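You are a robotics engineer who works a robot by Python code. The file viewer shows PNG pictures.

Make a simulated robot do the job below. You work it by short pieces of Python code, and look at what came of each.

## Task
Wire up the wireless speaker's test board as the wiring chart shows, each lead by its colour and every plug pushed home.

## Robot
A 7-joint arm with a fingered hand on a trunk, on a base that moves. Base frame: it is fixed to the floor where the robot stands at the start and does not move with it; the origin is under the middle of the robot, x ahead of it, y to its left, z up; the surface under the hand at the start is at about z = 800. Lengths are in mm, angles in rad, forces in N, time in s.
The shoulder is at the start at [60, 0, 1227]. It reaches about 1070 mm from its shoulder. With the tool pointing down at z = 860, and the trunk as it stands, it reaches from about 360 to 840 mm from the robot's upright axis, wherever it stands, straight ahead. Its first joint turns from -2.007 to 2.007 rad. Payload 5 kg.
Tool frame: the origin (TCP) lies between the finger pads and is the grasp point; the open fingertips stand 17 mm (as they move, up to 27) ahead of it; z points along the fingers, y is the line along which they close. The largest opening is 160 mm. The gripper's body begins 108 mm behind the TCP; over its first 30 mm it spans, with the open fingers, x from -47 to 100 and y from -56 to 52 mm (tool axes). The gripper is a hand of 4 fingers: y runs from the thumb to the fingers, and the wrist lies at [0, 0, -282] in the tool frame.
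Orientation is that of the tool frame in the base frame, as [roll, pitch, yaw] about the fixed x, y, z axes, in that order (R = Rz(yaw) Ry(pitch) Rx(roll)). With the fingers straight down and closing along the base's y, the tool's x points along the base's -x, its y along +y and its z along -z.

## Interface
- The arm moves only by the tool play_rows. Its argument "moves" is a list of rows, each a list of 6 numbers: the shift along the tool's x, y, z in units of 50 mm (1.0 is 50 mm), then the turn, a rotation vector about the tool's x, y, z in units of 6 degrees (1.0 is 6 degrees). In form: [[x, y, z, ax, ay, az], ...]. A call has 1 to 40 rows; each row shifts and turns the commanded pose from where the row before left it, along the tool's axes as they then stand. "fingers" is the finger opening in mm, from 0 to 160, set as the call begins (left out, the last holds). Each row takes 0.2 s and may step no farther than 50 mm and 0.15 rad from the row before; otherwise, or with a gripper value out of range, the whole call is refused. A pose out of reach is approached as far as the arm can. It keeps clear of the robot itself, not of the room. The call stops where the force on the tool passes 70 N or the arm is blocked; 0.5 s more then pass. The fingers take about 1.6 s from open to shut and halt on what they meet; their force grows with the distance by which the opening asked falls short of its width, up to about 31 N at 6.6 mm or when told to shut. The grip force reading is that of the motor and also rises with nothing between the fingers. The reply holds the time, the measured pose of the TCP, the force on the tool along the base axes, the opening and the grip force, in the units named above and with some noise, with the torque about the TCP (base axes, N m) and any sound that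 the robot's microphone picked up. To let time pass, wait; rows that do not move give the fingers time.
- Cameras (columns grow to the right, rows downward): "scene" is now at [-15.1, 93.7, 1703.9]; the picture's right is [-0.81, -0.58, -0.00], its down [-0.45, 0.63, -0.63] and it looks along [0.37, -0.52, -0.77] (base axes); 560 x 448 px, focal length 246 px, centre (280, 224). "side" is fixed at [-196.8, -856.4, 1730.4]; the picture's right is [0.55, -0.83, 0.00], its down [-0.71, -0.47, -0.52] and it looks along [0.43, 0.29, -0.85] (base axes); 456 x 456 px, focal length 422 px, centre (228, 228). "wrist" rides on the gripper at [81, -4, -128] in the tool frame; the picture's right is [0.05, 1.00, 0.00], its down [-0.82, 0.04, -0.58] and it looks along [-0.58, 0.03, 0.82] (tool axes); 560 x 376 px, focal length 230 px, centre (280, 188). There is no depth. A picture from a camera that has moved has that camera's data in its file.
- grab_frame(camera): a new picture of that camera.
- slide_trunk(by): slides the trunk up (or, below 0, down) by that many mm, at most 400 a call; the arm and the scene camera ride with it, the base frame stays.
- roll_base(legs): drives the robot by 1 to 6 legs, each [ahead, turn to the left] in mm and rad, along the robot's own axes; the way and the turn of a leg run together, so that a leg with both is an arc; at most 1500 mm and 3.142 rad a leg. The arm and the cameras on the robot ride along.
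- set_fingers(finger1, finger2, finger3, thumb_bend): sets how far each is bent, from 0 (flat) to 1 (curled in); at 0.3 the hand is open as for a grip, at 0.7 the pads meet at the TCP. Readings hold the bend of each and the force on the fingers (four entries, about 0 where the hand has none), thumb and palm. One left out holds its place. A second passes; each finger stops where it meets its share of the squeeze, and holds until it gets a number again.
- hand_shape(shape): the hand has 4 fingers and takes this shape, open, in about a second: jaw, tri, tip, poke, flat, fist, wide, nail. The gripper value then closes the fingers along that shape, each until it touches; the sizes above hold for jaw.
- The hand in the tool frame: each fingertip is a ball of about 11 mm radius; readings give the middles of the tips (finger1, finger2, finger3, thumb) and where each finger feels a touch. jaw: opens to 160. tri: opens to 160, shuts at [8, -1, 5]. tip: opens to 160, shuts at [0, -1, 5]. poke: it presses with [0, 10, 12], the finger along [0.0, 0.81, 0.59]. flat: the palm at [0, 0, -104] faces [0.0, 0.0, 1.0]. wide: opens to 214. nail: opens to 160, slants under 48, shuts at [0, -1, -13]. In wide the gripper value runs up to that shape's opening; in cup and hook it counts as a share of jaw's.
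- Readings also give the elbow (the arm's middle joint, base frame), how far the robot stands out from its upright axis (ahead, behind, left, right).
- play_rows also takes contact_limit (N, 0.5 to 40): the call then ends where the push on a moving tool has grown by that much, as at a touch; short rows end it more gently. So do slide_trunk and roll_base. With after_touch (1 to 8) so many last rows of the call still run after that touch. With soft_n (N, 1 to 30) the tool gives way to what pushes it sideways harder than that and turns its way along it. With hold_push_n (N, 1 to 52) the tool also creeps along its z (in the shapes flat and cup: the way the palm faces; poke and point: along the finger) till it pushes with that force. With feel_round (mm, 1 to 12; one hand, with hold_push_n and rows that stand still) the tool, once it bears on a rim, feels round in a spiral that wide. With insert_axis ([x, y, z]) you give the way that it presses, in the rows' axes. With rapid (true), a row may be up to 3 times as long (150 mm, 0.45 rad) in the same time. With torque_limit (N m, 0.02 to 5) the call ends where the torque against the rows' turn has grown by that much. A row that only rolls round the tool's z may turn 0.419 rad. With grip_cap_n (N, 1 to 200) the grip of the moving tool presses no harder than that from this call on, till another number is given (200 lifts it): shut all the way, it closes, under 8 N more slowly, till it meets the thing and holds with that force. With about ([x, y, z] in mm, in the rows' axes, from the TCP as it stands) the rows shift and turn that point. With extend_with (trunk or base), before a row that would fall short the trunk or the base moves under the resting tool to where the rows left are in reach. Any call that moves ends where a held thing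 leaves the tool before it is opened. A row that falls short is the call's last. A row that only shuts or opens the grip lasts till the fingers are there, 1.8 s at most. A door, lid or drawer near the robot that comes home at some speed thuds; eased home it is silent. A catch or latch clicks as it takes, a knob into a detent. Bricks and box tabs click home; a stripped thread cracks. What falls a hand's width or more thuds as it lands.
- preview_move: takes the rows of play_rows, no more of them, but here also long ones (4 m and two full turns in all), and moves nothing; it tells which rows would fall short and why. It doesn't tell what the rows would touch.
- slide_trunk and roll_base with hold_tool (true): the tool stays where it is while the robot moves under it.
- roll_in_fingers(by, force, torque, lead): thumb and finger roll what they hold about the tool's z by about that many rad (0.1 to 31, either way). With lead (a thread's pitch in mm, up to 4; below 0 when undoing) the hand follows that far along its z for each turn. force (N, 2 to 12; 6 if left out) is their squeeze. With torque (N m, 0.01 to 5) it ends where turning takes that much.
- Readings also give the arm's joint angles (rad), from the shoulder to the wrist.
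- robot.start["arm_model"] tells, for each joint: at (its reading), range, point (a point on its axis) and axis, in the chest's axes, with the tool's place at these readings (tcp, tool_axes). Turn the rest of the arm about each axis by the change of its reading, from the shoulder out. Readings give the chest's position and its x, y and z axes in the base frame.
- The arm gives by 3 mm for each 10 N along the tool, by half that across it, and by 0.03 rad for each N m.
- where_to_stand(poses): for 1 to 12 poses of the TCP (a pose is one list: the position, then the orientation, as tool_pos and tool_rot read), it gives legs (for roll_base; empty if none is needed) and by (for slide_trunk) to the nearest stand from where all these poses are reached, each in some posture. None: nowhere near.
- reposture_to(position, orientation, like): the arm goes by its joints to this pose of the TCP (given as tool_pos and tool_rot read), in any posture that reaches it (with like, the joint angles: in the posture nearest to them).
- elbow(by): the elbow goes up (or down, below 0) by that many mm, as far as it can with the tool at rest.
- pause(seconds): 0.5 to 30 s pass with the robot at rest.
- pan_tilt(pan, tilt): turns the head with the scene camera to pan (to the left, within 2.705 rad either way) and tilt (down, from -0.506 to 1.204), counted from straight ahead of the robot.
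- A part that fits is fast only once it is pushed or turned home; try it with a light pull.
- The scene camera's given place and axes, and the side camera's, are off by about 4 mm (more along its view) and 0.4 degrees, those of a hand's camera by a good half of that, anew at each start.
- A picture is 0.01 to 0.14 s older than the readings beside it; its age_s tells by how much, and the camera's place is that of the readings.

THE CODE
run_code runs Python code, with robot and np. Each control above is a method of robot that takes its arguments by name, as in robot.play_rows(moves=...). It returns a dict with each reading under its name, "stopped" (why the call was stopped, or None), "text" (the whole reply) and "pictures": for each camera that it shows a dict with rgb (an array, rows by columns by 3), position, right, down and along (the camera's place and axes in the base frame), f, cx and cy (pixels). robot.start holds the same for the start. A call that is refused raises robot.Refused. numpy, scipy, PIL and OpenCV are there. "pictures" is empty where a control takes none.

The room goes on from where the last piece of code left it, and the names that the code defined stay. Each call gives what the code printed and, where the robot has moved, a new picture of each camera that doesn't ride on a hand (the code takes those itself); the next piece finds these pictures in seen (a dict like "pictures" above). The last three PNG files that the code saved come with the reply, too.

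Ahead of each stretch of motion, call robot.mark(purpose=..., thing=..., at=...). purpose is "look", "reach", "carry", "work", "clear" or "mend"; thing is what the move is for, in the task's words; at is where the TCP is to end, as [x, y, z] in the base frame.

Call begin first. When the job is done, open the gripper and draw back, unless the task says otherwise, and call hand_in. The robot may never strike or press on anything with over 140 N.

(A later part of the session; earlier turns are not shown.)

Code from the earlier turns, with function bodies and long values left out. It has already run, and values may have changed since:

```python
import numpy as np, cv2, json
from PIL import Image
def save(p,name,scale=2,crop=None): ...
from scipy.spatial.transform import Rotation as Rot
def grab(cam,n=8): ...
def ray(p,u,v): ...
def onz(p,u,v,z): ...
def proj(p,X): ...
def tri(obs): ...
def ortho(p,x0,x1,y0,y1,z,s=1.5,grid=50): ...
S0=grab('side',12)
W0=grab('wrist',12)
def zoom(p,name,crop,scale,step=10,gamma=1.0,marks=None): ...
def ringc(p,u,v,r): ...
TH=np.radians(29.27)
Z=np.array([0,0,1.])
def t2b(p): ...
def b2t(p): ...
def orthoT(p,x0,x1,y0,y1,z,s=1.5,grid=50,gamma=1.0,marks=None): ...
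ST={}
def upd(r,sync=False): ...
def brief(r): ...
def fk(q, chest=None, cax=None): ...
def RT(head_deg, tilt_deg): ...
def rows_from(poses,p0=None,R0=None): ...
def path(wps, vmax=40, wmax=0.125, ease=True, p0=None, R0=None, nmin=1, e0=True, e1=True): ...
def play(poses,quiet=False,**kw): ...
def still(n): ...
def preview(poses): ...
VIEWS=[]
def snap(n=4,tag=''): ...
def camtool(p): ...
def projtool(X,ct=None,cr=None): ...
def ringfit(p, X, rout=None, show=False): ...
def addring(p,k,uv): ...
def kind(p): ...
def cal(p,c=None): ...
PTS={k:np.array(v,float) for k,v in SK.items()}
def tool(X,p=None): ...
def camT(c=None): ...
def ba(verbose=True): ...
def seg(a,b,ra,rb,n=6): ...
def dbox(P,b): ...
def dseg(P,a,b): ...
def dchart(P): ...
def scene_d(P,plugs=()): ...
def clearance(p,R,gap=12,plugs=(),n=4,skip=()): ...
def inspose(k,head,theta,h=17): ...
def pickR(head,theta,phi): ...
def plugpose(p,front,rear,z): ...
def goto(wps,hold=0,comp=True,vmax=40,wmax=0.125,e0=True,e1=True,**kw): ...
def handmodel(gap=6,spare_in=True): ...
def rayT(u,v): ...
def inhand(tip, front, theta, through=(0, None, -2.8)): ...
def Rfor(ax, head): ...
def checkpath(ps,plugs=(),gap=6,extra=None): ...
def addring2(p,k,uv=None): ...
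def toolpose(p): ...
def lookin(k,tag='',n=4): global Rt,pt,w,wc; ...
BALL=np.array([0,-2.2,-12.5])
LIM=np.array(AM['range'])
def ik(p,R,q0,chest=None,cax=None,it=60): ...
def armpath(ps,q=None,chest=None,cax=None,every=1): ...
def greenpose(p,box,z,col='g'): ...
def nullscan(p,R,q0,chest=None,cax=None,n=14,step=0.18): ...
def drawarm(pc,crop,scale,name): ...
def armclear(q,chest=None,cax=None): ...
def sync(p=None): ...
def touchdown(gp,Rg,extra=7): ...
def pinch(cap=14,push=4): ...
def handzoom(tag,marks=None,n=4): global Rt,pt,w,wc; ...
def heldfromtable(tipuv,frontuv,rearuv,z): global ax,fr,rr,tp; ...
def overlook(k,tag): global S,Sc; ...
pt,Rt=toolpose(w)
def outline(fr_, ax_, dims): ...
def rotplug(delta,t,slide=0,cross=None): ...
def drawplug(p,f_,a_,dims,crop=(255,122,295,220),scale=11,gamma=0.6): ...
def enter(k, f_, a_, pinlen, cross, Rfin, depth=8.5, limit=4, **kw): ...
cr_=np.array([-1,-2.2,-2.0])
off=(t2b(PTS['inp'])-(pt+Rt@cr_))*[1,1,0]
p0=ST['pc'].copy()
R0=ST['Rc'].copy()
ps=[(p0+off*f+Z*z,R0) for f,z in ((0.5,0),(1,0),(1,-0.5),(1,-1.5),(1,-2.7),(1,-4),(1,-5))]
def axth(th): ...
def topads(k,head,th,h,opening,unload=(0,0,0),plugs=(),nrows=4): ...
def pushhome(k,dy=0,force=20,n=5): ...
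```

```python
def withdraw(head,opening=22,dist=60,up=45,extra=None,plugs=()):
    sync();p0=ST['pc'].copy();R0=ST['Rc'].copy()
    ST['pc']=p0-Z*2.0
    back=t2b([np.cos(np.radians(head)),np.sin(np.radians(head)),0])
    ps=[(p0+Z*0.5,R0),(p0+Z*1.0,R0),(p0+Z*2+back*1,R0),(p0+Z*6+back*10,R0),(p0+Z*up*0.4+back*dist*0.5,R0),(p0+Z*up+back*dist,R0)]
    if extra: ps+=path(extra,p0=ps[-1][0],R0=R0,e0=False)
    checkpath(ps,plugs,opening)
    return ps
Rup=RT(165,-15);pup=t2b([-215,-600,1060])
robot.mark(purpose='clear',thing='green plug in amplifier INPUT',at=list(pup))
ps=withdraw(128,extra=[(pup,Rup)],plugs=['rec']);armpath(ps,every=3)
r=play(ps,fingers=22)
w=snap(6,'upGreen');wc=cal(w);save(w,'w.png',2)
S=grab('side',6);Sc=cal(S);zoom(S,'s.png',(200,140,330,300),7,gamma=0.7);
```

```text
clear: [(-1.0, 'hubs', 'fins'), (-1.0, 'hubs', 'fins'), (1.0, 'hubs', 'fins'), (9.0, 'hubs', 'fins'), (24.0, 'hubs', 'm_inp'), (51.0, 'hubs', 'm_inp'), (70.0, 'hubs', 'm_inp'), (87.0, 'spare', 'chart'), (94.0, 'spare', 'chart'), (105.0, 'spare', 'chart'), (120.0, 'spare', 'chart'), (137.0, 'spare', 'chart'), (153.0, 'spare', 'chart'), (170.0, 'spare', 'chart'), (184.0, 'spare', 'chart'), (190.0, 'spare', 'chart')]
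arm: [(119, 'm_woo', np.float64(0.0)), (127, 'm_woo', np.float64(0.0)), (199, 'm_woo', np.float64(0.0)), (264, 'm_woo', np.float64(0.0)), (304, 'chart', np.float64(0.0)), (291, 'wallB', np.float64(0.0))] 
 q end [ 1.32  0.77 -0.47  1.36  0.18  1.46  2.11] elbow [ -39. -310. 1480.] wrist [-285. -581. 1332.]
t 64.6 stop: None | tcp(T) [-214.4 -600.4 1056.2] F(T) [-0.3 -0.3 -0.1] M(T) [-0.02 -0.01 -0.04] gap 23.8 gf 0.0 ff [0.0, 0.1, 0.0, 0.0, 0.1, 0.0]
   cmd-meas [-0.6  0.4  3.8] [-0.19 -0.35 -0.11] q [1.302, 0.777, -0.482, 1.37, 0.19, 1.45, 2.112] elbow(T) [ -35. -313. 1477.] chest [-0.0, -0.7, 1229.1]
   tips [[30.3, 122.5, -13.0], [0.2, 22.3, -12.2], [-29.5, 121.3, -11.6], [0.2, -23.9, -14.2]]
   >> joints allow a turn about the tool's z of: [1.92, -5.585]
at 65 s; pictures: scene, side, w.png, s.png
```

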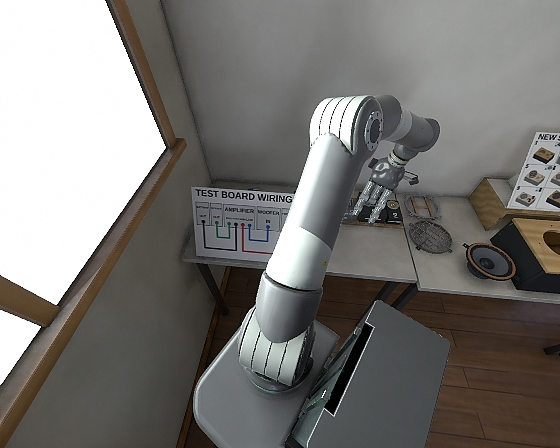

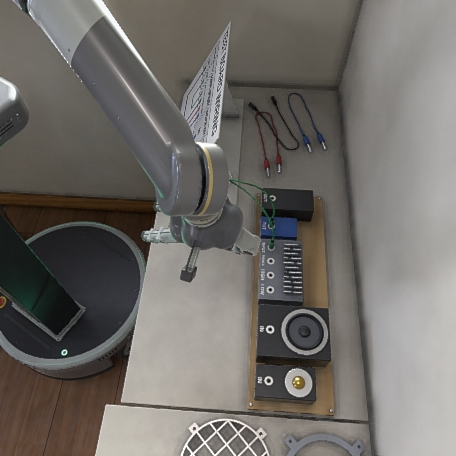

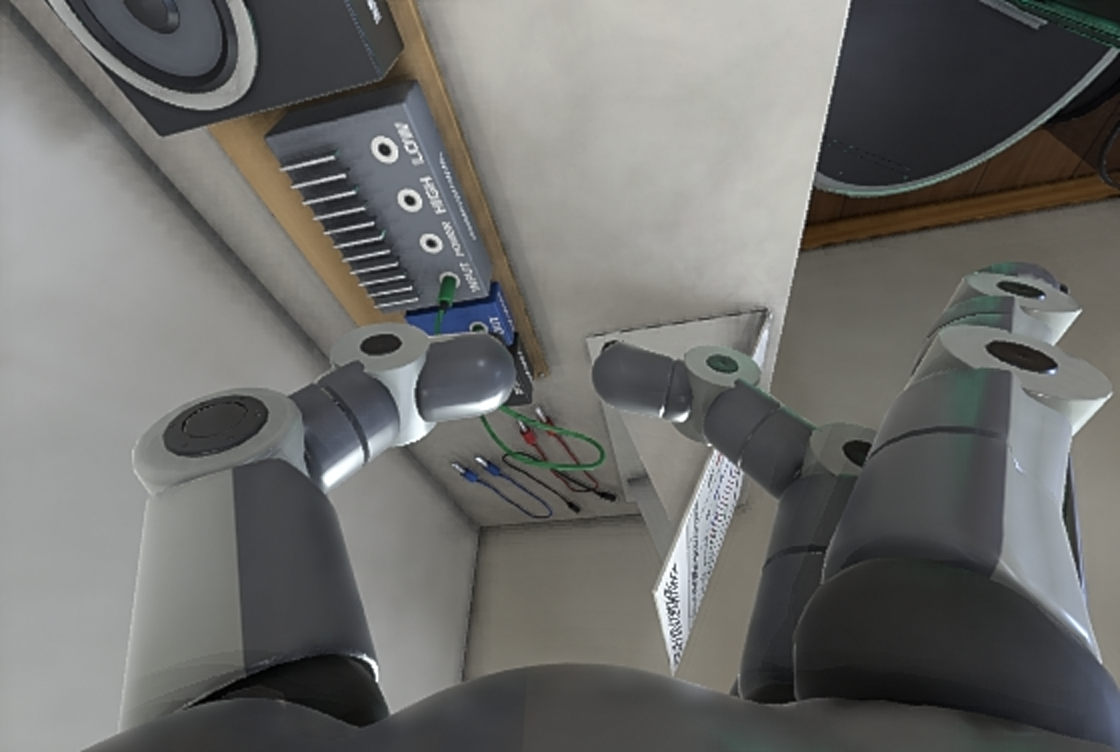

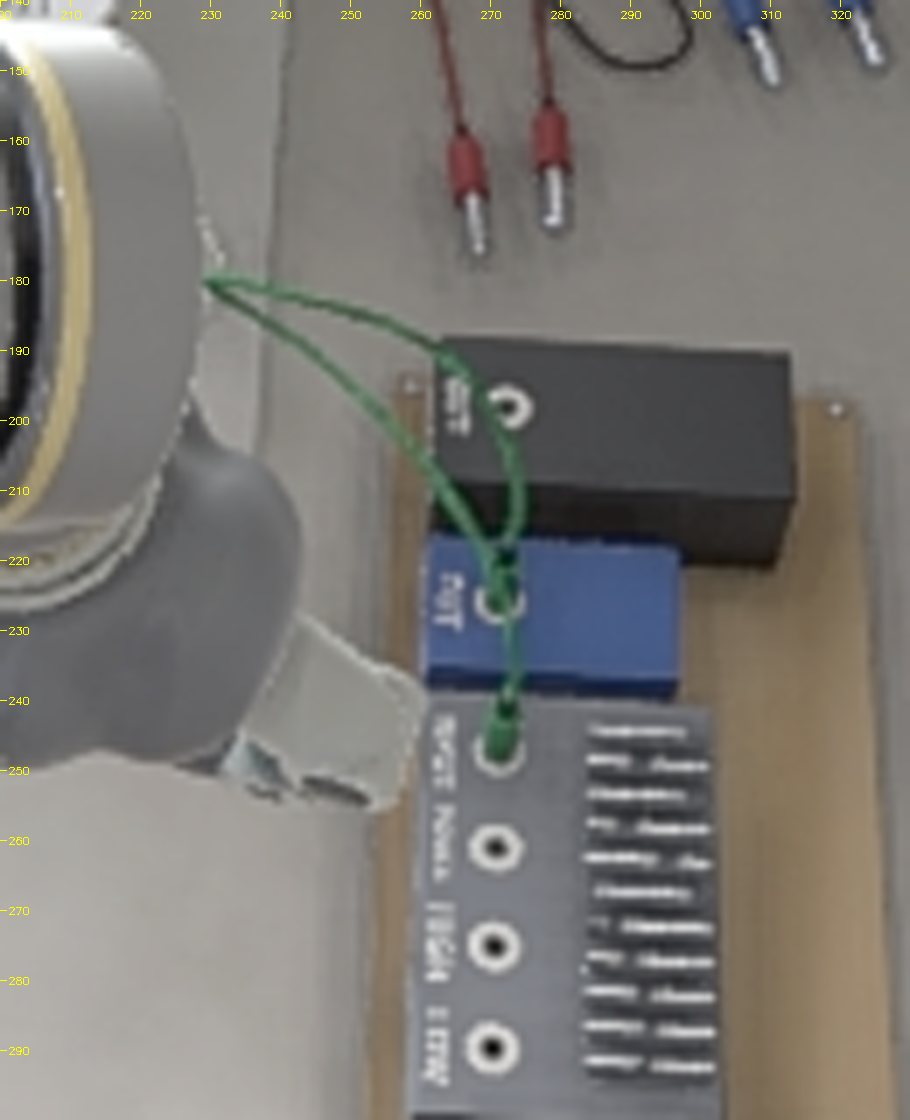

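```python
X,e=tri([(Sc,229.5,180.3),(wc,301,227)]);print('loop tip',b2t(X).round(),e)
zoom(w,'a.png',(200,130,330,270),8,gamma=0.7)
def chestat(u,v,hdg,z=1227):
    h=np.radians(hdg)+TH;cax=Rot.from_euler('z',h).as_matrix();return t2b([u,v,z]),cax
KEY={'red2':(t2b([208,-738,800]),pickR(182,30,2)),'blue1':(t2b([287,-818,800]),pickR(196,25,2)),'blk_a':(t2b([452,-720,803]),pickR(15,30,6)),'blk_b':(t2b([420,-653,803]),pickR(38,0,0)),
 'twe':inspose('twe',125,30),'woo':inspose('woo',120,30),'low':inspose('low',128,30),'pow':inspose('pow',128,30),'bat':inspose('bat',152,30),
 'free1':(t2b([-300,-520,803]),pickR(180,30,6)),'free2':(t2b([-200,-500,803]),pickR(200,30,6)),'hi':(t2b([0,-780,1420]),RT(182,45))}
rng=np.random.default_rng(0)
def bestik(p,R,chest,cax,seeds=14,q0=None):
    best=None
    for i in range(seeds):
        qs=np.array([rng.uniform(-0.8,1.2),1.0,rng.uniform(-0.7,0.7),1.4,rng.uniform(-1.5,1.5),1.0,rng.uniform(-2.5,2.5)]) if (q0 is None or i) else q0
        q,e=ik(p,R,qs,chest,cax,40)
        if e<1e-3 and q[5]>0:
            c=armclear(q,chest,cax)[0][0];m=np.minimum(q-LIM[:,0],LIM[:,1]-q).min();sc=min(c[0],60)+100*min(m,0.4)
            if best is None or sc>best[0]: best=(sc,q,c,m)
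    return best
for st in ((45,-85,-85,1227),(60,-80,-70,1227)):
    chest,cax=chestat(*st);print(st)
    for k,(p,R) in KEY.items():
        b=bestik(p,R,chest,cax,8);print('  ',k,None if b is None else (b[1].round(2),b[2],round(b[3],2)))
```

```text
loop tip [  -6. -611.  971.] [array([0.23, 0.1 ]), array([0.34, 0.08])]
(45, -85, -85, 1227)
   red2 (array([-0.25,  1.26,  0.22,  1.18, -1.14,  1.33, -2.64]), (64, 'chart'), np.float64(0.36))
   blue1 (array([-0.77,  1.72, -1.32,  0.71,  0.57,  1.54,  2.67]), (-3, 'chart'), np.float64(0.33))
   blk_a (array([-0.03,  1.25,  0.48,  1.31, -0.01,  0.6 , -0.31]), (65, 'chart'), np.float64(1.26))
   blk_b (array([-0.22,  1.15,  0.48,  1.41, -0.91,  0.87,  0.16]), (10, 'chart'), np.float64(1.15))
   twe (array([ 0.97,  1.43, -0.28,  0.9 ,  0.91,  1.65,  1.92]), (136, 'table'), np.float64(0.86))
   woo (array([1.24, 1.19, 0.33, 1.46, 0.83, 1.01, 1.99]), (144, 'm_woo'), np.float64(0.72))
   low (array([ 0.55,  1.22, -0.47,  1.59,  1.25,  1.67,  1.55]), (119, 'm_woo'), np.float64(0.97))
   pow (array([ 0.48,  1.14, -0.4 ,  1.77,  1.35,  1.57,  1.49]), (120, 'm_woo'), np.float64(0.8))
   bat (array([ 0.51,  1.07, -0.05,  1.77,  1.09,  1.3 ,  1.55]), (102, 'm_inp'), np.float64(0.79))
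   free1 (array([-0.07,  1.15, -0.71,  2.  ,  0.79,  0.17,  2.07]), (95, 'chart'), np.float64(0.56))
   free2 (array([ 0.71,  0.93,  0.3 ,  2.29, -2.31,  0.89, -2.14]), (63, 'chart'), np.float64(0.27))
   hi (array([-0.27,  0.66, -0.3 ,  0.74, -1.42,  2.24,  2.3 ]), (99, 'wallB'), np.float64(0.63))
(60, -80, -70, 1227)
   red2 (array([ 0.06,  1.25,  0.23,  1.21, -1.16,  1.3 , -2.64]), (64, 'chart'), np.float64(0.36))
   blue1 (array([-0.29,  1.46, -0.5 ,  0.77, -0.26,  1.28,  2.99]), (54, 'chart'), np.float64(0.01))
   blk_a (array([ 0.2 ,  1.21,  0.34,  1.33,  0.23,  0.65, -0.53]), (63, 'chart'), np.float64(1.24))
   blk_b (array([-0.32,  1.07, -0.13,  1.46,  0.01,  0.73, -0.4 ]), (10, 'chart'), np.float64(1.11))
   twe (array([1.55, 1.59, 0.56, 0.63, 0.09, 1.42, 2.31]), (136, 'table'), np.float64(0.41))
   woo (array([1.36, 1.21, 0.1 , 1.33, 0.91, 1.21, 1.95]), (144, 'm_woo'), np.float64(0.6))
   low (array([ 1.18,  1.18, -0.02,  1.48,  1.02,  1.29,  1.76]), (119, 'm_woo'), np.float64(0.77))
   pow (array([1.76, 1.4 , 0.84, 1.68, 0.31, 0.53, 2.39]), (120, 'm_woo'), np.float64(0.2))
   bat (array([ 0.8 ,  1.09, -0.07,  1.7 ,  1.03,  1.35,  1.58]), (102, 'm_inp'), np.float64(0.87))
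   free1 (array([ 0.67,  0.98, -0.23,  1.93, -1.39,  0.39, -2.45]), (131, 'chart'), np.float64(0.55))
   free2 (array([ 0.43,  0.93, -0.3 ,  2.24, -2.42,  0.39, -1.53]), (63, 'chart'), np.float64(0.32))
   hi (array([ 0.12,  0.66, -0.1 ,  0.73, -1.54,  2.24,  2.29]), (99, 'wallB'), np.float64(0.62))
at 65 s; pictures: a.png
```

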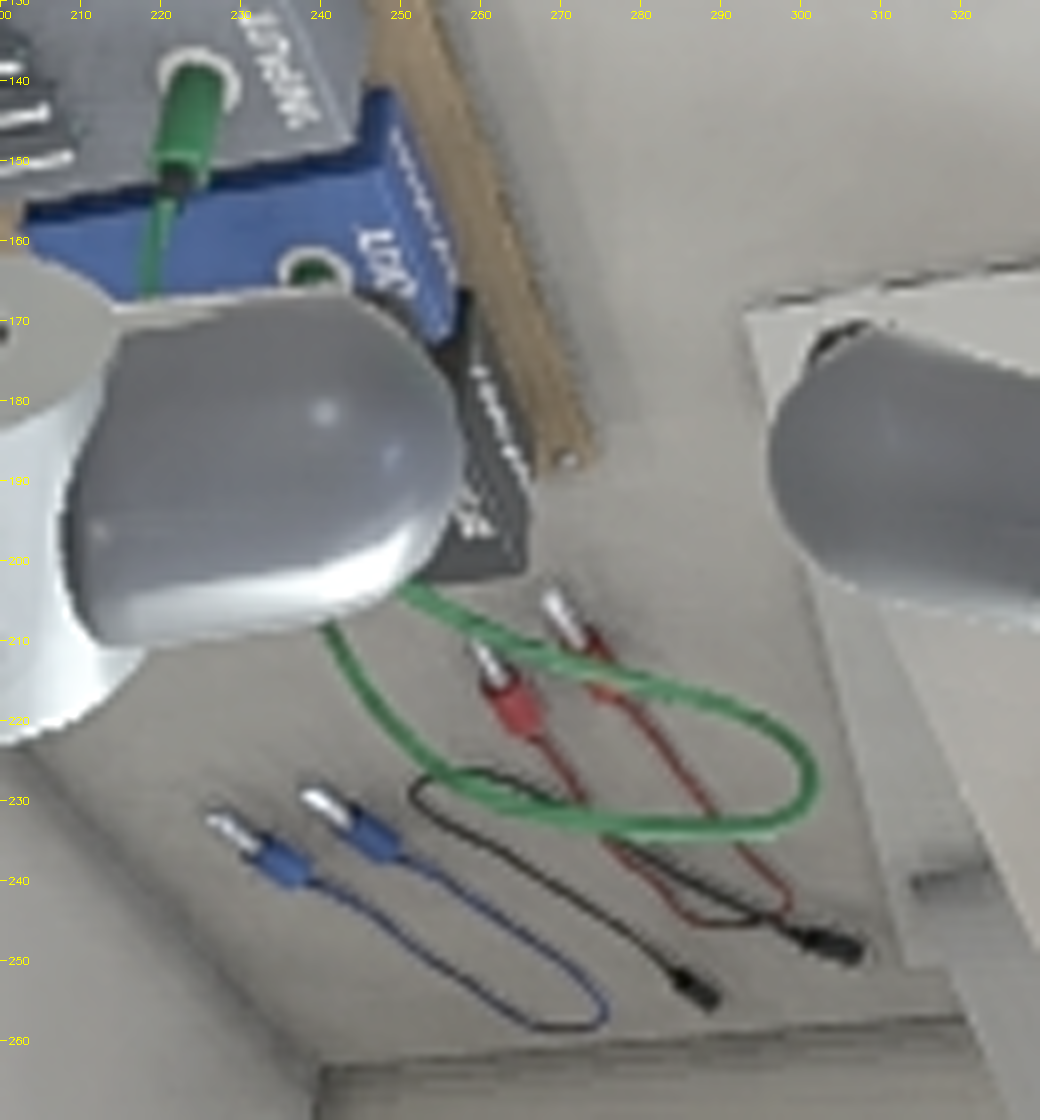

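```python
def allik(p,R,chest,cax,q3s=(-0.6,-0.3,0,0.3,0.6)):
    # solutions with joint 3 fixed, both wrist branches
    out=[]
    for q3 in q3s:
        found={}
        for i in range(10):
            q=np.array([rng.uniform(-0.5,1.2),1.1,q3,1.3,rng.uniform(-3,3),rng.choice([-1,1])*1.0,rng.uniform(-3,3)])
            for it in range(40):
                t,Rc,pts,axs=fk(q,chest,cax);e=np.r_[(p-t)/300,Rot.from_matrix(R@Rc.T).as_rotvec()]
                if np.linalg.norm(e)<1e-4: break
                J=np.r_[np.cross(axs,t-pts).T/300,axs.T];J[:,2]=0
                dq=J.T@np.linalg.solve(J@J.T+1e-4*np.eye(6),e);dq*=min(1,0.5/np.abs(dq).max());q=q+dq
            q=(q+np.pi)%(2*np.pi)-np.pi
            if np.linalg.norm(e)<1e-3 and q[3]>0 and q[1]>0: found[np.sign(q[5])]=q
            if len(found)==2: break
        out.append((q3,found))
    return out
chest,cax=chestat(45,-85,-85)
for k,(p,R) in KEY.items():
    print(k)
    for q3,f in allik(p,R,chest,cax,(-0.5,0,0.5)):
        if f: print('    ',q3,[ (f[s_][4:].round(2).tolist()) for s_ in (1,-1) if s_ in f],list(f.values())[0][:4].round(2),armclear(list(f.values())[0],chest,cax)[0][0])
```

```text
red2
     -0.5 [[-0.26, 1.15, -3.0], [-2.77, -1.15, 0.77]] [-0.66  1.31 -0.5   1.18] (42, 'chart')
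     0 [[-0.88, 1.24, -2.71], [2.95, -1.24, 1.11]] [-0.38  1.24  0.    1.18] (60, 'chart')
     0.5 [[-1.47, 1.48, -2.59], [2.53, -1.48, 1.41]] [-0.09  1.31  0.5   1.18] (65, 'chart')
blue1
     -0.5 [[-0.27, 1.34, 3.01], [-2.66, -1.34, 0.62]] [-0.58  1.49 -0.5   0.71] (50, 'chart')
     0 [[-0.85, 1.38, -3.1], [3.08, -1.38, 0.82]] [-0.41  1.44  0.    0.71] (54, 'wallL')
     0.5 [[-1.43, 1.52, -3.02], [2.6, -1.52, 1.02]] [-0.24  1.49  0.5   0.71] (54, 'wallL')
blk_a
     -0.5 [[1.11, 1.1, -1.07], [-1.44, -1.1, 2.67]] [-0.64  1.26 -0.5   1.31] (44, 'chart')
     0 [[0.69, 0.77, -0.8], [-2.05, -0.77, 2.74]] [-0.33  1.19  0.    1.31] (60, 'chart')
     0.5 [[-0.05, 0.6, -0.28], [-2.88, -0.6, -3.12]] [-0.02  1.26  0.5   1.31] (64, 'chart')
blk_b
     -0.5 [[0.47, 0.88, -0.7], [-2.21, -0.88, 2.9]] [-0.87  1.16 -0.5   1.41] (10, 'chart')
     0 [[-0.19, 0.75, -0.23], [-2.95, -0.75, -2.98]] [-0.54  1.08  0.    1.41] (10, 'chart')
     0.5 [[-0.93, 0.88, 0.17], [2.67, -0.88, -2.51]] [-0.21  1.16  0.5   1.41] (10, 'chart')
twe
     -0.5 [[1.07, 1.78, 1.86], [-0.96, -1.78, -0.18]] [ 0.88  1.47 -0.5   0.9 ] (136, 'table')
     0 [[0.71, 1.5, 2.02], [-1.57, -1.5, -0.25]] [1.1  1.42 0.   0.9 ] (136, 'table')
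     0.5 [[0.25, 1.28, 2.25], [-2.18, -1.28, -0.17]] [1.32 1.47 0.5  0.9 ] (136, 'table')
woo
     -0.5 [[1.26, 1.67, 1.68], [-0.87, -1.67, -0.46]] [ 0.66  1.24 -0.5   1.46] (144, 'm_woo')
     0 [[1.04, 1.25, 1.83], [-1.41, -1.25, -0.62]] [1.01 1.16 0.   1.46] (144, 'm_woo')
     0.5 [[0.67, 0.89, 2.11], [-2.0, -0.89, -0.56]] [1.36 1.24 0.5  1.46] (144, 'm_woo')
low
     -0.5 [[1.26, 1.7, 1.54], [-0.85, -1.7, -0.57]] [ 0.53  1.23 -0.5   1.59] (119, 'm_woo')
     0 [[1.07, 1.25, 1.7], [-1.38, -1.25, -0.75]] [0.91 1.14 0.   1.59] (119, 'm_woo')
     0.5 [[0.73, 0.85, 1.99], [-1.97, -0.85, -0.7]] [1.29 1.23 0.5  1.59] (119, 'm_woo')
pow
     -0.5 [[1.37, 1.68, 1.47], [-0.75, -1.68, -0.66]] [ 0.4   1.18 -0.5   1.77] (120, 'm_woo')
     0 [[1.25, 1.2, 1.58], [-1.24, -1.2, -0.9]] [0.81 1.08 0.   1.77] (120, 'm_woo')
     0.5 [[0.99, 0.75, 1.81], [-1.76, -0.75, -0.94]] [1.23 1.18 0.5  1.77] (120, 'm_woo')
bat
     -0.5 [[1.2, 1.74, 1.39], [-0.87, -1.74, -0.68]] [ 0.14  1.16 -0.5   1.77] (102, 'm_inp')
     0 [[1.07, 1.26, 1.57], [-1.37, -1.26, -0.88]] [0.55 1.07 0.   1.77] (102, 'm_inp')
     0.5 [[0.77, 0.83, 1.88], [-1.94, -0.83, -0.83]] [0.97 1.16 0.5  1.77] (102, 'm_inp')
free1
     -0.5 [[-0.86, 0.16, -2.69], [2.37, -0.16, 0.54]] [ 0.12  1.04 -0.5   2.  ] (118, 'chart')
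     0 [[-1.68, 0.59, -2.33], [1.77, -0.59, 1.12]] [0.57 0.94 0.   2.  ] (131, 'chart')
     0.5 [[-2.03, 1.04, -2.5], [1.67, -1.04, 1.2]] [1.02 1.04 0.5  2.  ] (131, 'chart')
free2
     -0.5 [[-2.77, 0.28, -0.94], [0.51, -0.28, 2.34]] [-0.11  1.   -0.5   2.29] (63, 'chart')
     0 [[-2.28, 0.64, -1.87], [1.19, -0.64, 1.6]] [0.41 0.89 0.   2.29] (63, 'chart')
     0.5 [[-2.37, 1.08, -2.32], [1.35, -1.08, 1.41]] [0.92 1.   0.5  2.29] (63, 'chart')
hi
     -0.5 [[-1.26, 2.19, 2.28], [-2.86, -2.19, 0.68]] [-0.35  0.68 -0.5   0.74] (99, 'wallB')
     0 [[-1.66, 2.32, 2.3], [-3.09, -2.32, 0.87]] [-0.15  0.65  0.    0.74] (99, 'wallB')
     0.5 [[-2.12, 2.53, 2.23], [3.03, -2.53, 1.1]] [0.06 0.68 0.5  0.74] (99, 'wallB')
at 65 s; pictures: none, as the robot has not moved
```

```python
robot.mark(purpose='reach',thing='red lead behind the chart',at=list(t2b([208,-738,803])))
r=upd(robot.roll_base(legs=[[102,-0.97]],hold_tool=True),sync=True);brief(r)
print(r['robot x, y, heading'],b2t(list(r['robot x, y, heading'][:2])+[0]).round(),np.degrees(r['robot x, y, heading'][2]-TH),r['stands out'])
r=upd(robot.pan_tilt(pan=0.0,tilt=0.92));sync()
w=snap(6,'afterroll');wc=cal(w);save(w,'w.png',2)
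for k in ('pow','high','low'):
    uv=proj(wc,t2b(PTS[k]));print(k,uv.round(1),ringfit(wc,t2b(PTS[k])).round(1))
S=grab('side',4);Sc=cal(S);print(S['position'],[ (proj(Sc,t2b(PTS[k]))-ringfit(Sc,t2b(PTS[k]))).round(2) for k in ('woo','twe')])
```

```text
t 73.1 stop: None | tcp(T) [-213.2 -598.7 1056.5] F(T) [-0.5  0.8 -0.5] M(T) [0.01 0.03 0.  ] gap 23.8 gf 0.1 ff [0.1, 0.0, 0.0, 0.0, 0.1, 0.1]
   cmd-meas [0. 0. 0.] [0. 0. 0.] q [0.576, 0.525, -0.225, 1.733, 0.068, 1.22, 2.155] elbow(T) [ -55. -340. 1543.] chest [85.9, -45.1, 1227.9]
   tips [[30.3, 122.5, -13.0], [0.2, 22.3, -12.2], [-29.5, 121.3, -11.6], [0.2, -23.9, -14.2]]
[85.8, -44.1, -0.964] [ 53. -80.   0.] -84.50313145061136 [577.0, 302.0, 345.0, 449.0]
pow [215.6 121.3] [215.7 121.7]
high [204.7  99.8] [204.9 100.3]
low [191.9  74.6] [192.1  75. ]
[-196.8 -856.4 1730.4] [array([-0.03,  0.03]), array([-0.01,  0.  ])]
at 75 s; pictures: scene, side, w.png
```

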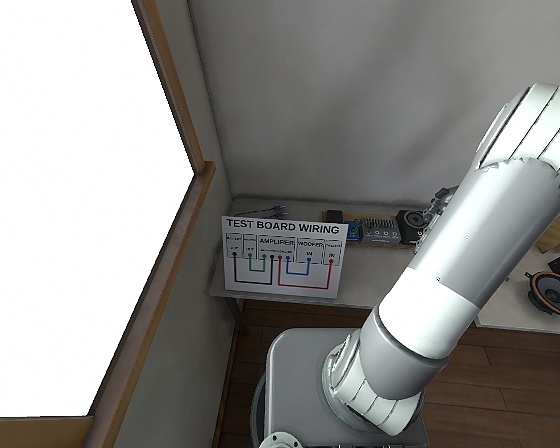

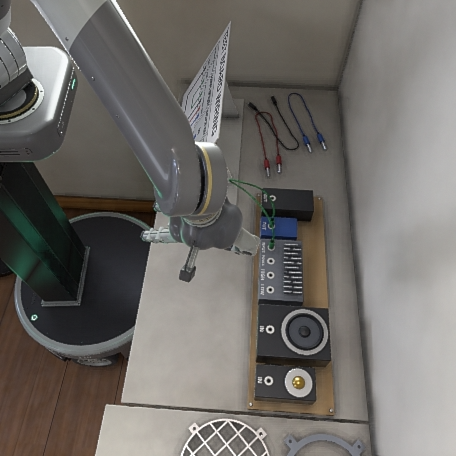

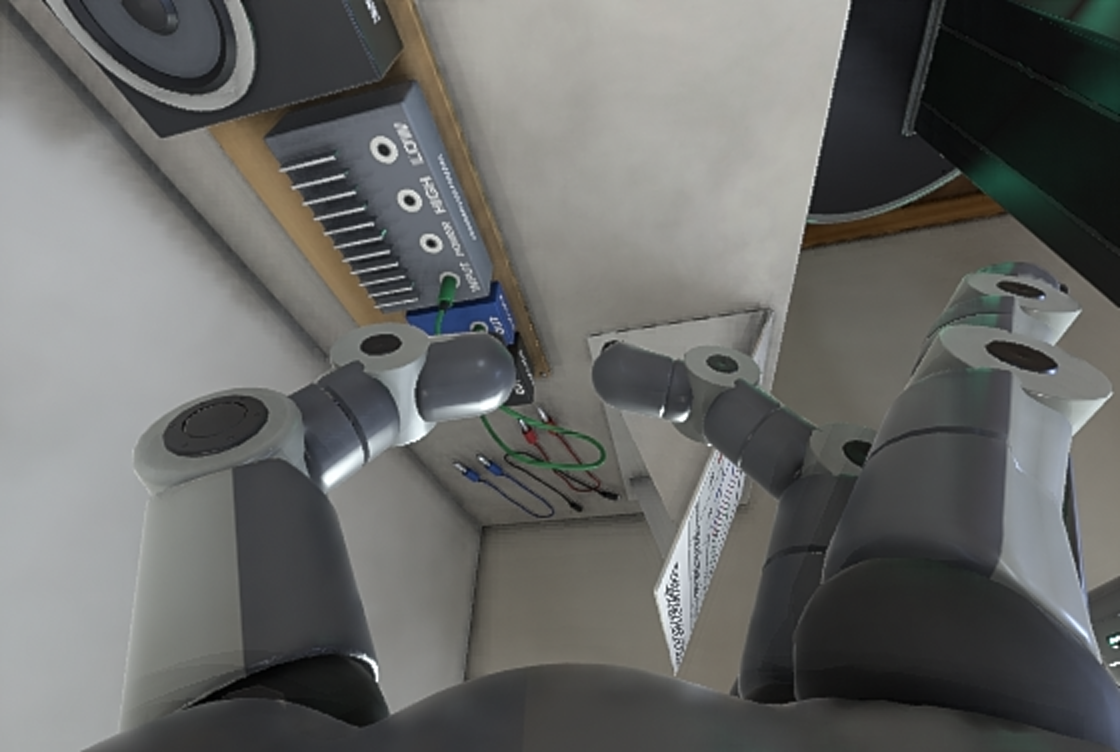

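```python
_sd=scene_d
LOOPS={'green':[(-41,-716,880),(-30,-716,930),(-8,-690,950),(0,-640,950),(-6,-611,971),(-30,-630,1000),(-70,-680,990),(-100,-712,945),(-107,-716,890)]}
def scene_d(P,plugs=()):
    D=_sd(P,plugs)
    for k,L_ in LOOPS.items(): D['loop_'+k]=np.min([dseg(P,L_[i],L_[i+1]) for i in range(len(L_)-1)],0)-3
    return D
_hm2=handmodel
def handmodel(gap=6,spare_in=True):
    parts=_hm2(gap,spare_in);parts['box']=seg((-60,-12,-150),(-60,14,-150),20,20,3);return parts
Rl=RT(165,0)
wps=[(t2b([-70,-745,1085]),RT(165,-6)),(t2b([110,-768,1040]),RT(165,0)),(t2b([222,-752,915]),Rl)]
ps=path(wps,vmax=45);checkpath(ps,['rec','inp'],28);armpath(ps);preview(ps)
r=play(ps+[ps[-1]],fingers=28)
w=snap(12,'preRed');wc=cal(w);pt,Rt=toolpose(w);save(w,'w.png',2)
Image.fromarray(orthoT(wc,120,520,-900,-620,803,3.2,gamma=0.7)).save('o1.png');print(armclear(r['joint angles']))
```

```text
clear: [(159.0, 'tips', 'loop_green'), (137.0, 'spare', 'loop_green'), (108.0, 'spare', 'loop_green'), (85.0, 'spare', 'loop_green'), (75.0, 'spare', 'loop_green'), (57.0, 'spare', 'chart'), (53.0, 'spare', 'chart'), (40.0, 'spare', 'chart'), (42.0, 'spare', 'chart'), (44.0, 'spare', 'chart'), (52.0, 'spare', 'chart'), (64.0, 'spare', 'chart'), (77.0, 'spare', 'chart'), (86.0, 'spare', 'chart'), (91.0, 'spare', 'chart')]
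arm: [(277, 'wallB', np.float64(0.0)), (251, 'wallB', np.float64(0.0)), (214, 'wallB', np.float64(0.0)), (179, 'wallB', np.float64(0.0)), (150, 'wallB', np.float64(0.0)), (132, 'wallB', np.float64(0.0)), (121, 'wallB', np.float64(0.0)), (113, 'wallB', np.float64(0.0)), (107, 'wallB', np.float64(0.0)), (104, 'wallB', np.float64(0.0)), (105, 'wallB', np.float64(0.0)), (108, 'wallB', np.float64(0.0)), (113, 'wallB', np.float64(0.0)), (117, 'wallB', np.float64(0.0)), (120, 'wallB', np.float64(0.0))] 
 q end [-0.54  0.97 -0.56  1.46  0.32  1.04  3.  ] elbow [ 240. -426. 1420.] wrist [ 222. -752. 1197.]
every row is in reach
fingertips at the last pose, as now bent (base frame): [[501.0, -437.0, 928.0], [555.0, -526.0, 927.0], [559.0, -422.0, 927.0], [566.0, -571.0, 929.0]]
t 79.0 stop: None | tcp(T) [ 221.3 -750.7  915.4] F(T) [0.2 0.4 0.2] M(T) [ 0.    0.01 -0.01] gap 27.7 gf 0.1 ff [0.1, 0.0, 0.0, 0.0, 0.0, 0.0]
   cmd-meas [ 0.7 -1.3 -0.4] [-0.   -0.36 -0.03] q [-0.672, 1.056, -0.791, 1.466, 0.522, 1.147, 2.84] elbow(T) [ 280. -417. 1394.] chest [87.2, -44.9, 1227.9]
   tips [[30.3, 122.5, -13.0], [0.1, 24.7, -12.0], [-29.5, 121.3, -11.6], [-0.2, -26.4, -13.8]]
   >> joints allow a turn about the tool's z of: [0.698, -6.283]
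([(120, 'wallB'), (135, 'chart')], array([ 282., -414., 1394.]), array([ 224., -752., 1197.]))
at 79 s; pictures: scene, side, w.png, o1.png
```

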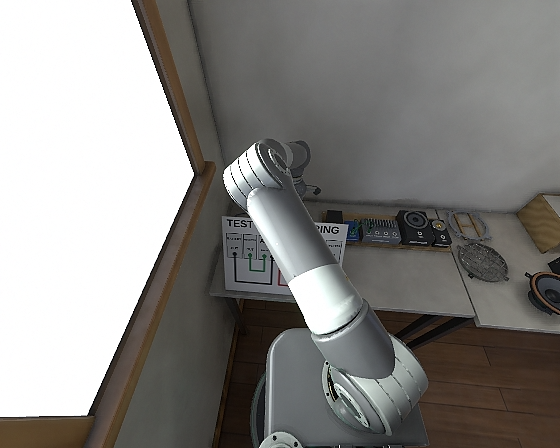

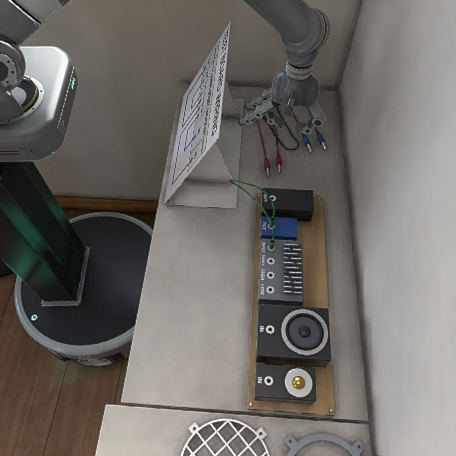

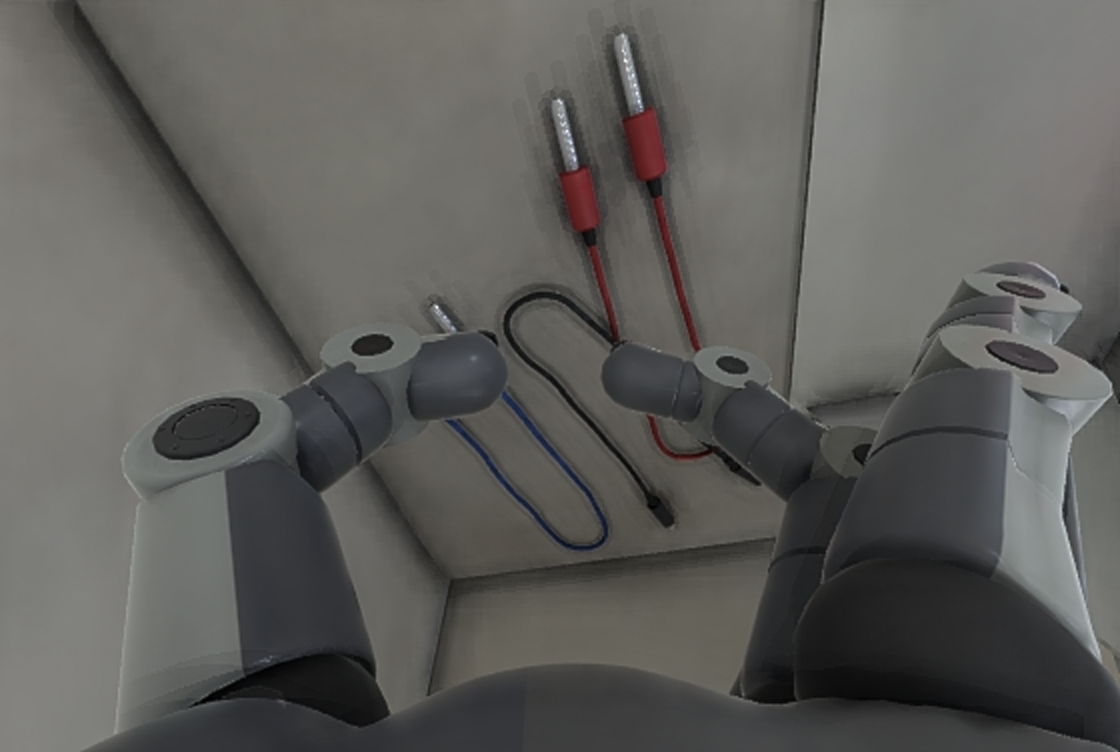

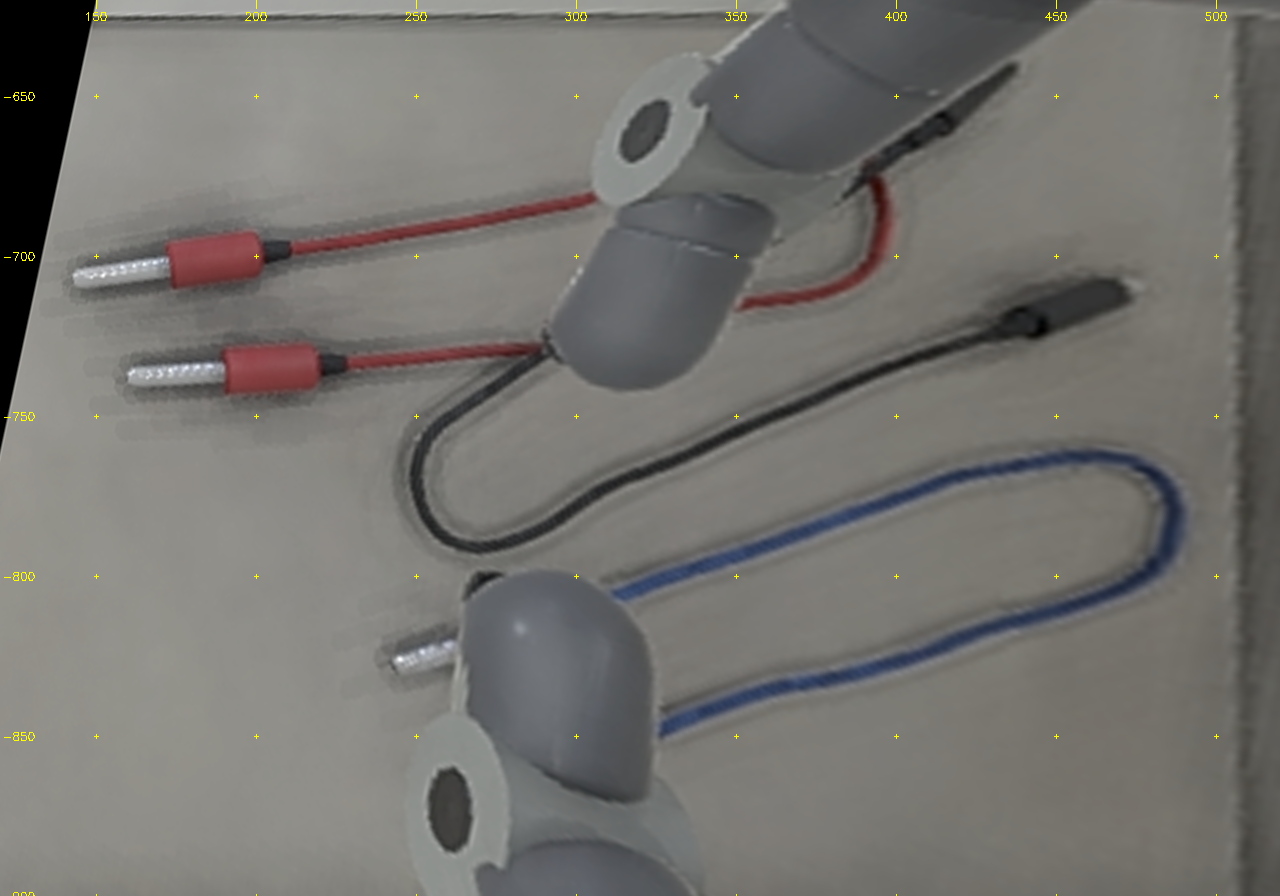

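```python
a1=zoom(w,None,(292,155,322,185),20,0,0.6);a2_=zoom(w,None,(338,208,368,238),20,0,0.6)
Image.fromarray(np.hstack([a1,a2_])).save('a.png')
def redness(p,crop,scale):
    x0,y0,x1,y1=crop;f=p['fl'][y0:y1,x0:x1];d=f[...,0]-0.5*(f[...,1]+f[...,2]);g=f.mean(2)
    im=np.stack([np.clip((d-np.median(d))*8,0,255)]*3,-1).astype(np.uint8)
    return np.hstack([cv2.resize(im,None,fx=scale,fy=scale,interpolation=cv2.INTER_NEAREST),cv2.resize((255*(f/255)**0.6).astype(np.uint8),None,fx=scale,fy=scale,interpolation=cv2.INTER_NEAREST)])
Image.fromarray(redness(S0,(250,106,286,146),18)).save('b.png')
va=[v for v in VIEWS if v['tag']=='afterroll'][0]
Image.fromarray(np.vstack([redness(va,(264,222,310,254),14),redness(W0,(250,276,278,296),23)[:, :1288]])).save('c.png')
```

```text
at 79 s; pictures: a.png, b.png, c.png
```

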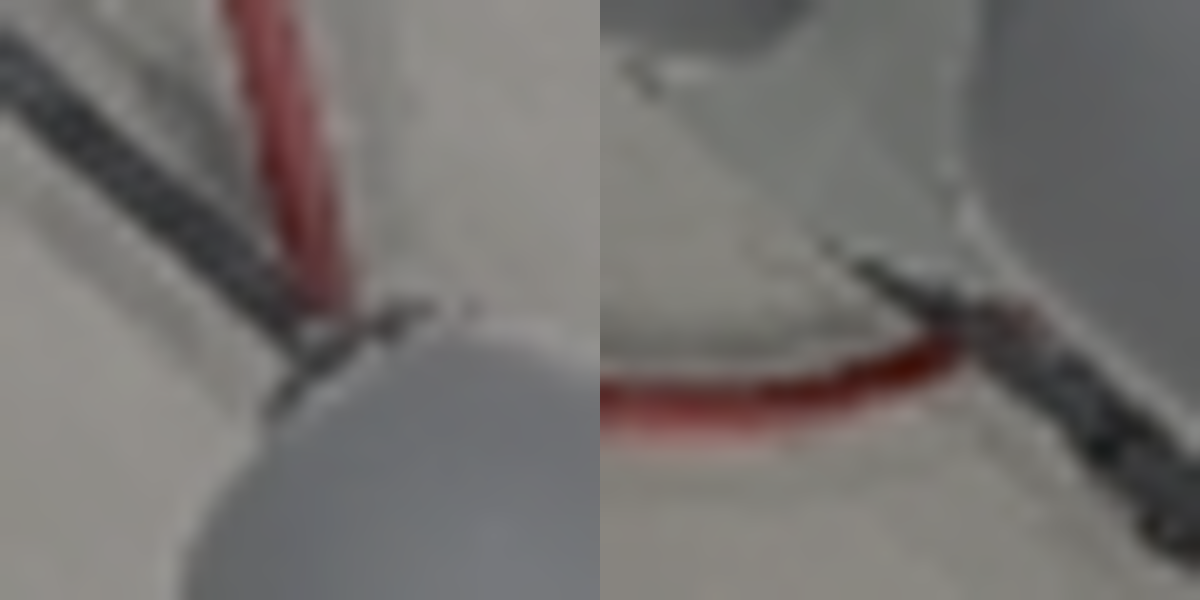

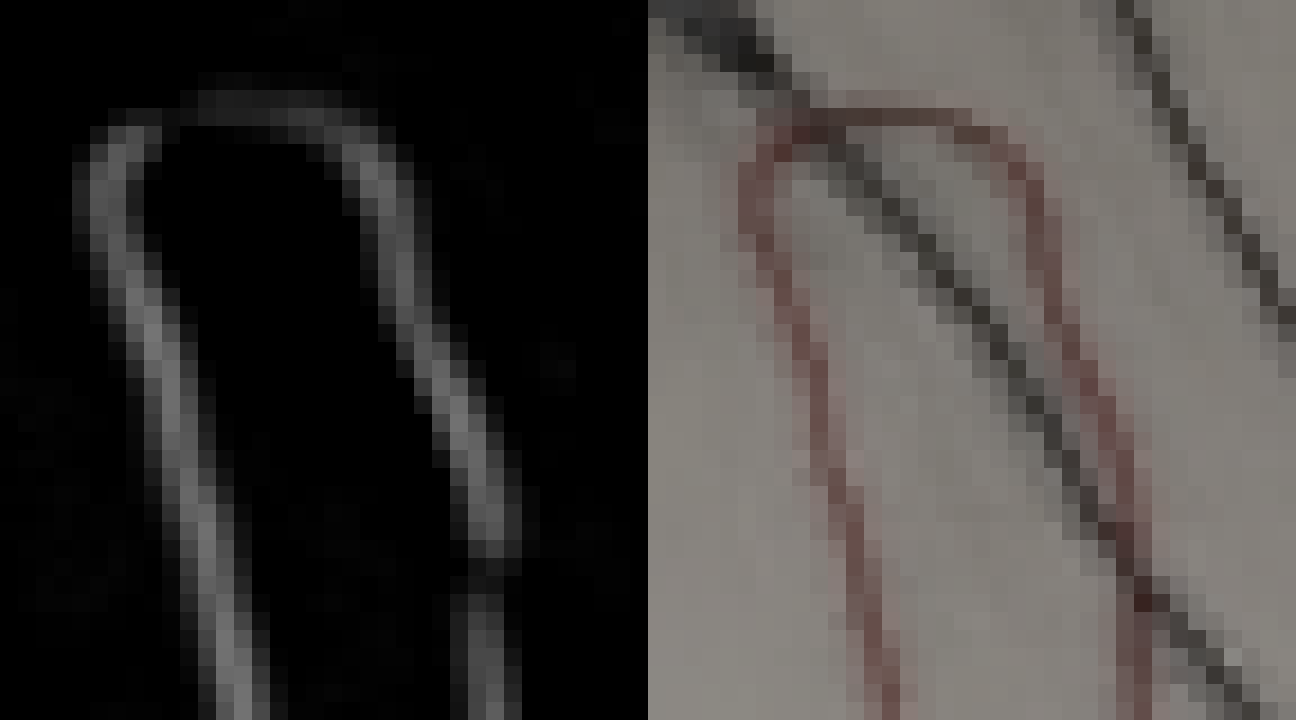

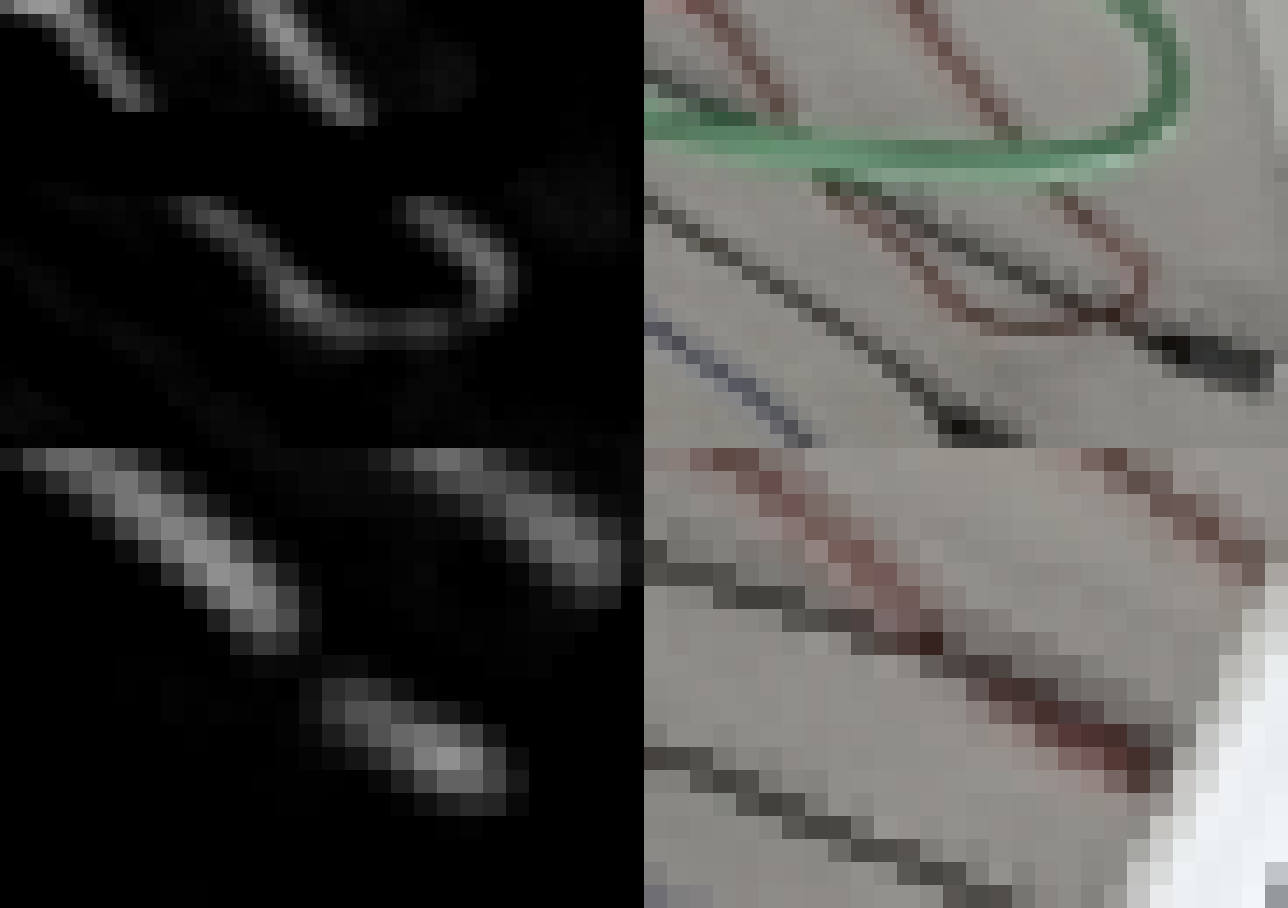

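```python
zoom(w,'a.png',(195,225,400,355),6,gamma=0.55)
zoom(S0,'b.png',(300,0,400,110),9,gamma=0.6)
vo=[v for v in VIEWS if v['tag']=='overRec'][0];zoom(vo,'c.png',(295,120,365,340),4,gamma=0.7)
```

```text
at 79 s; pictures: a.png, b.png, c.png
```

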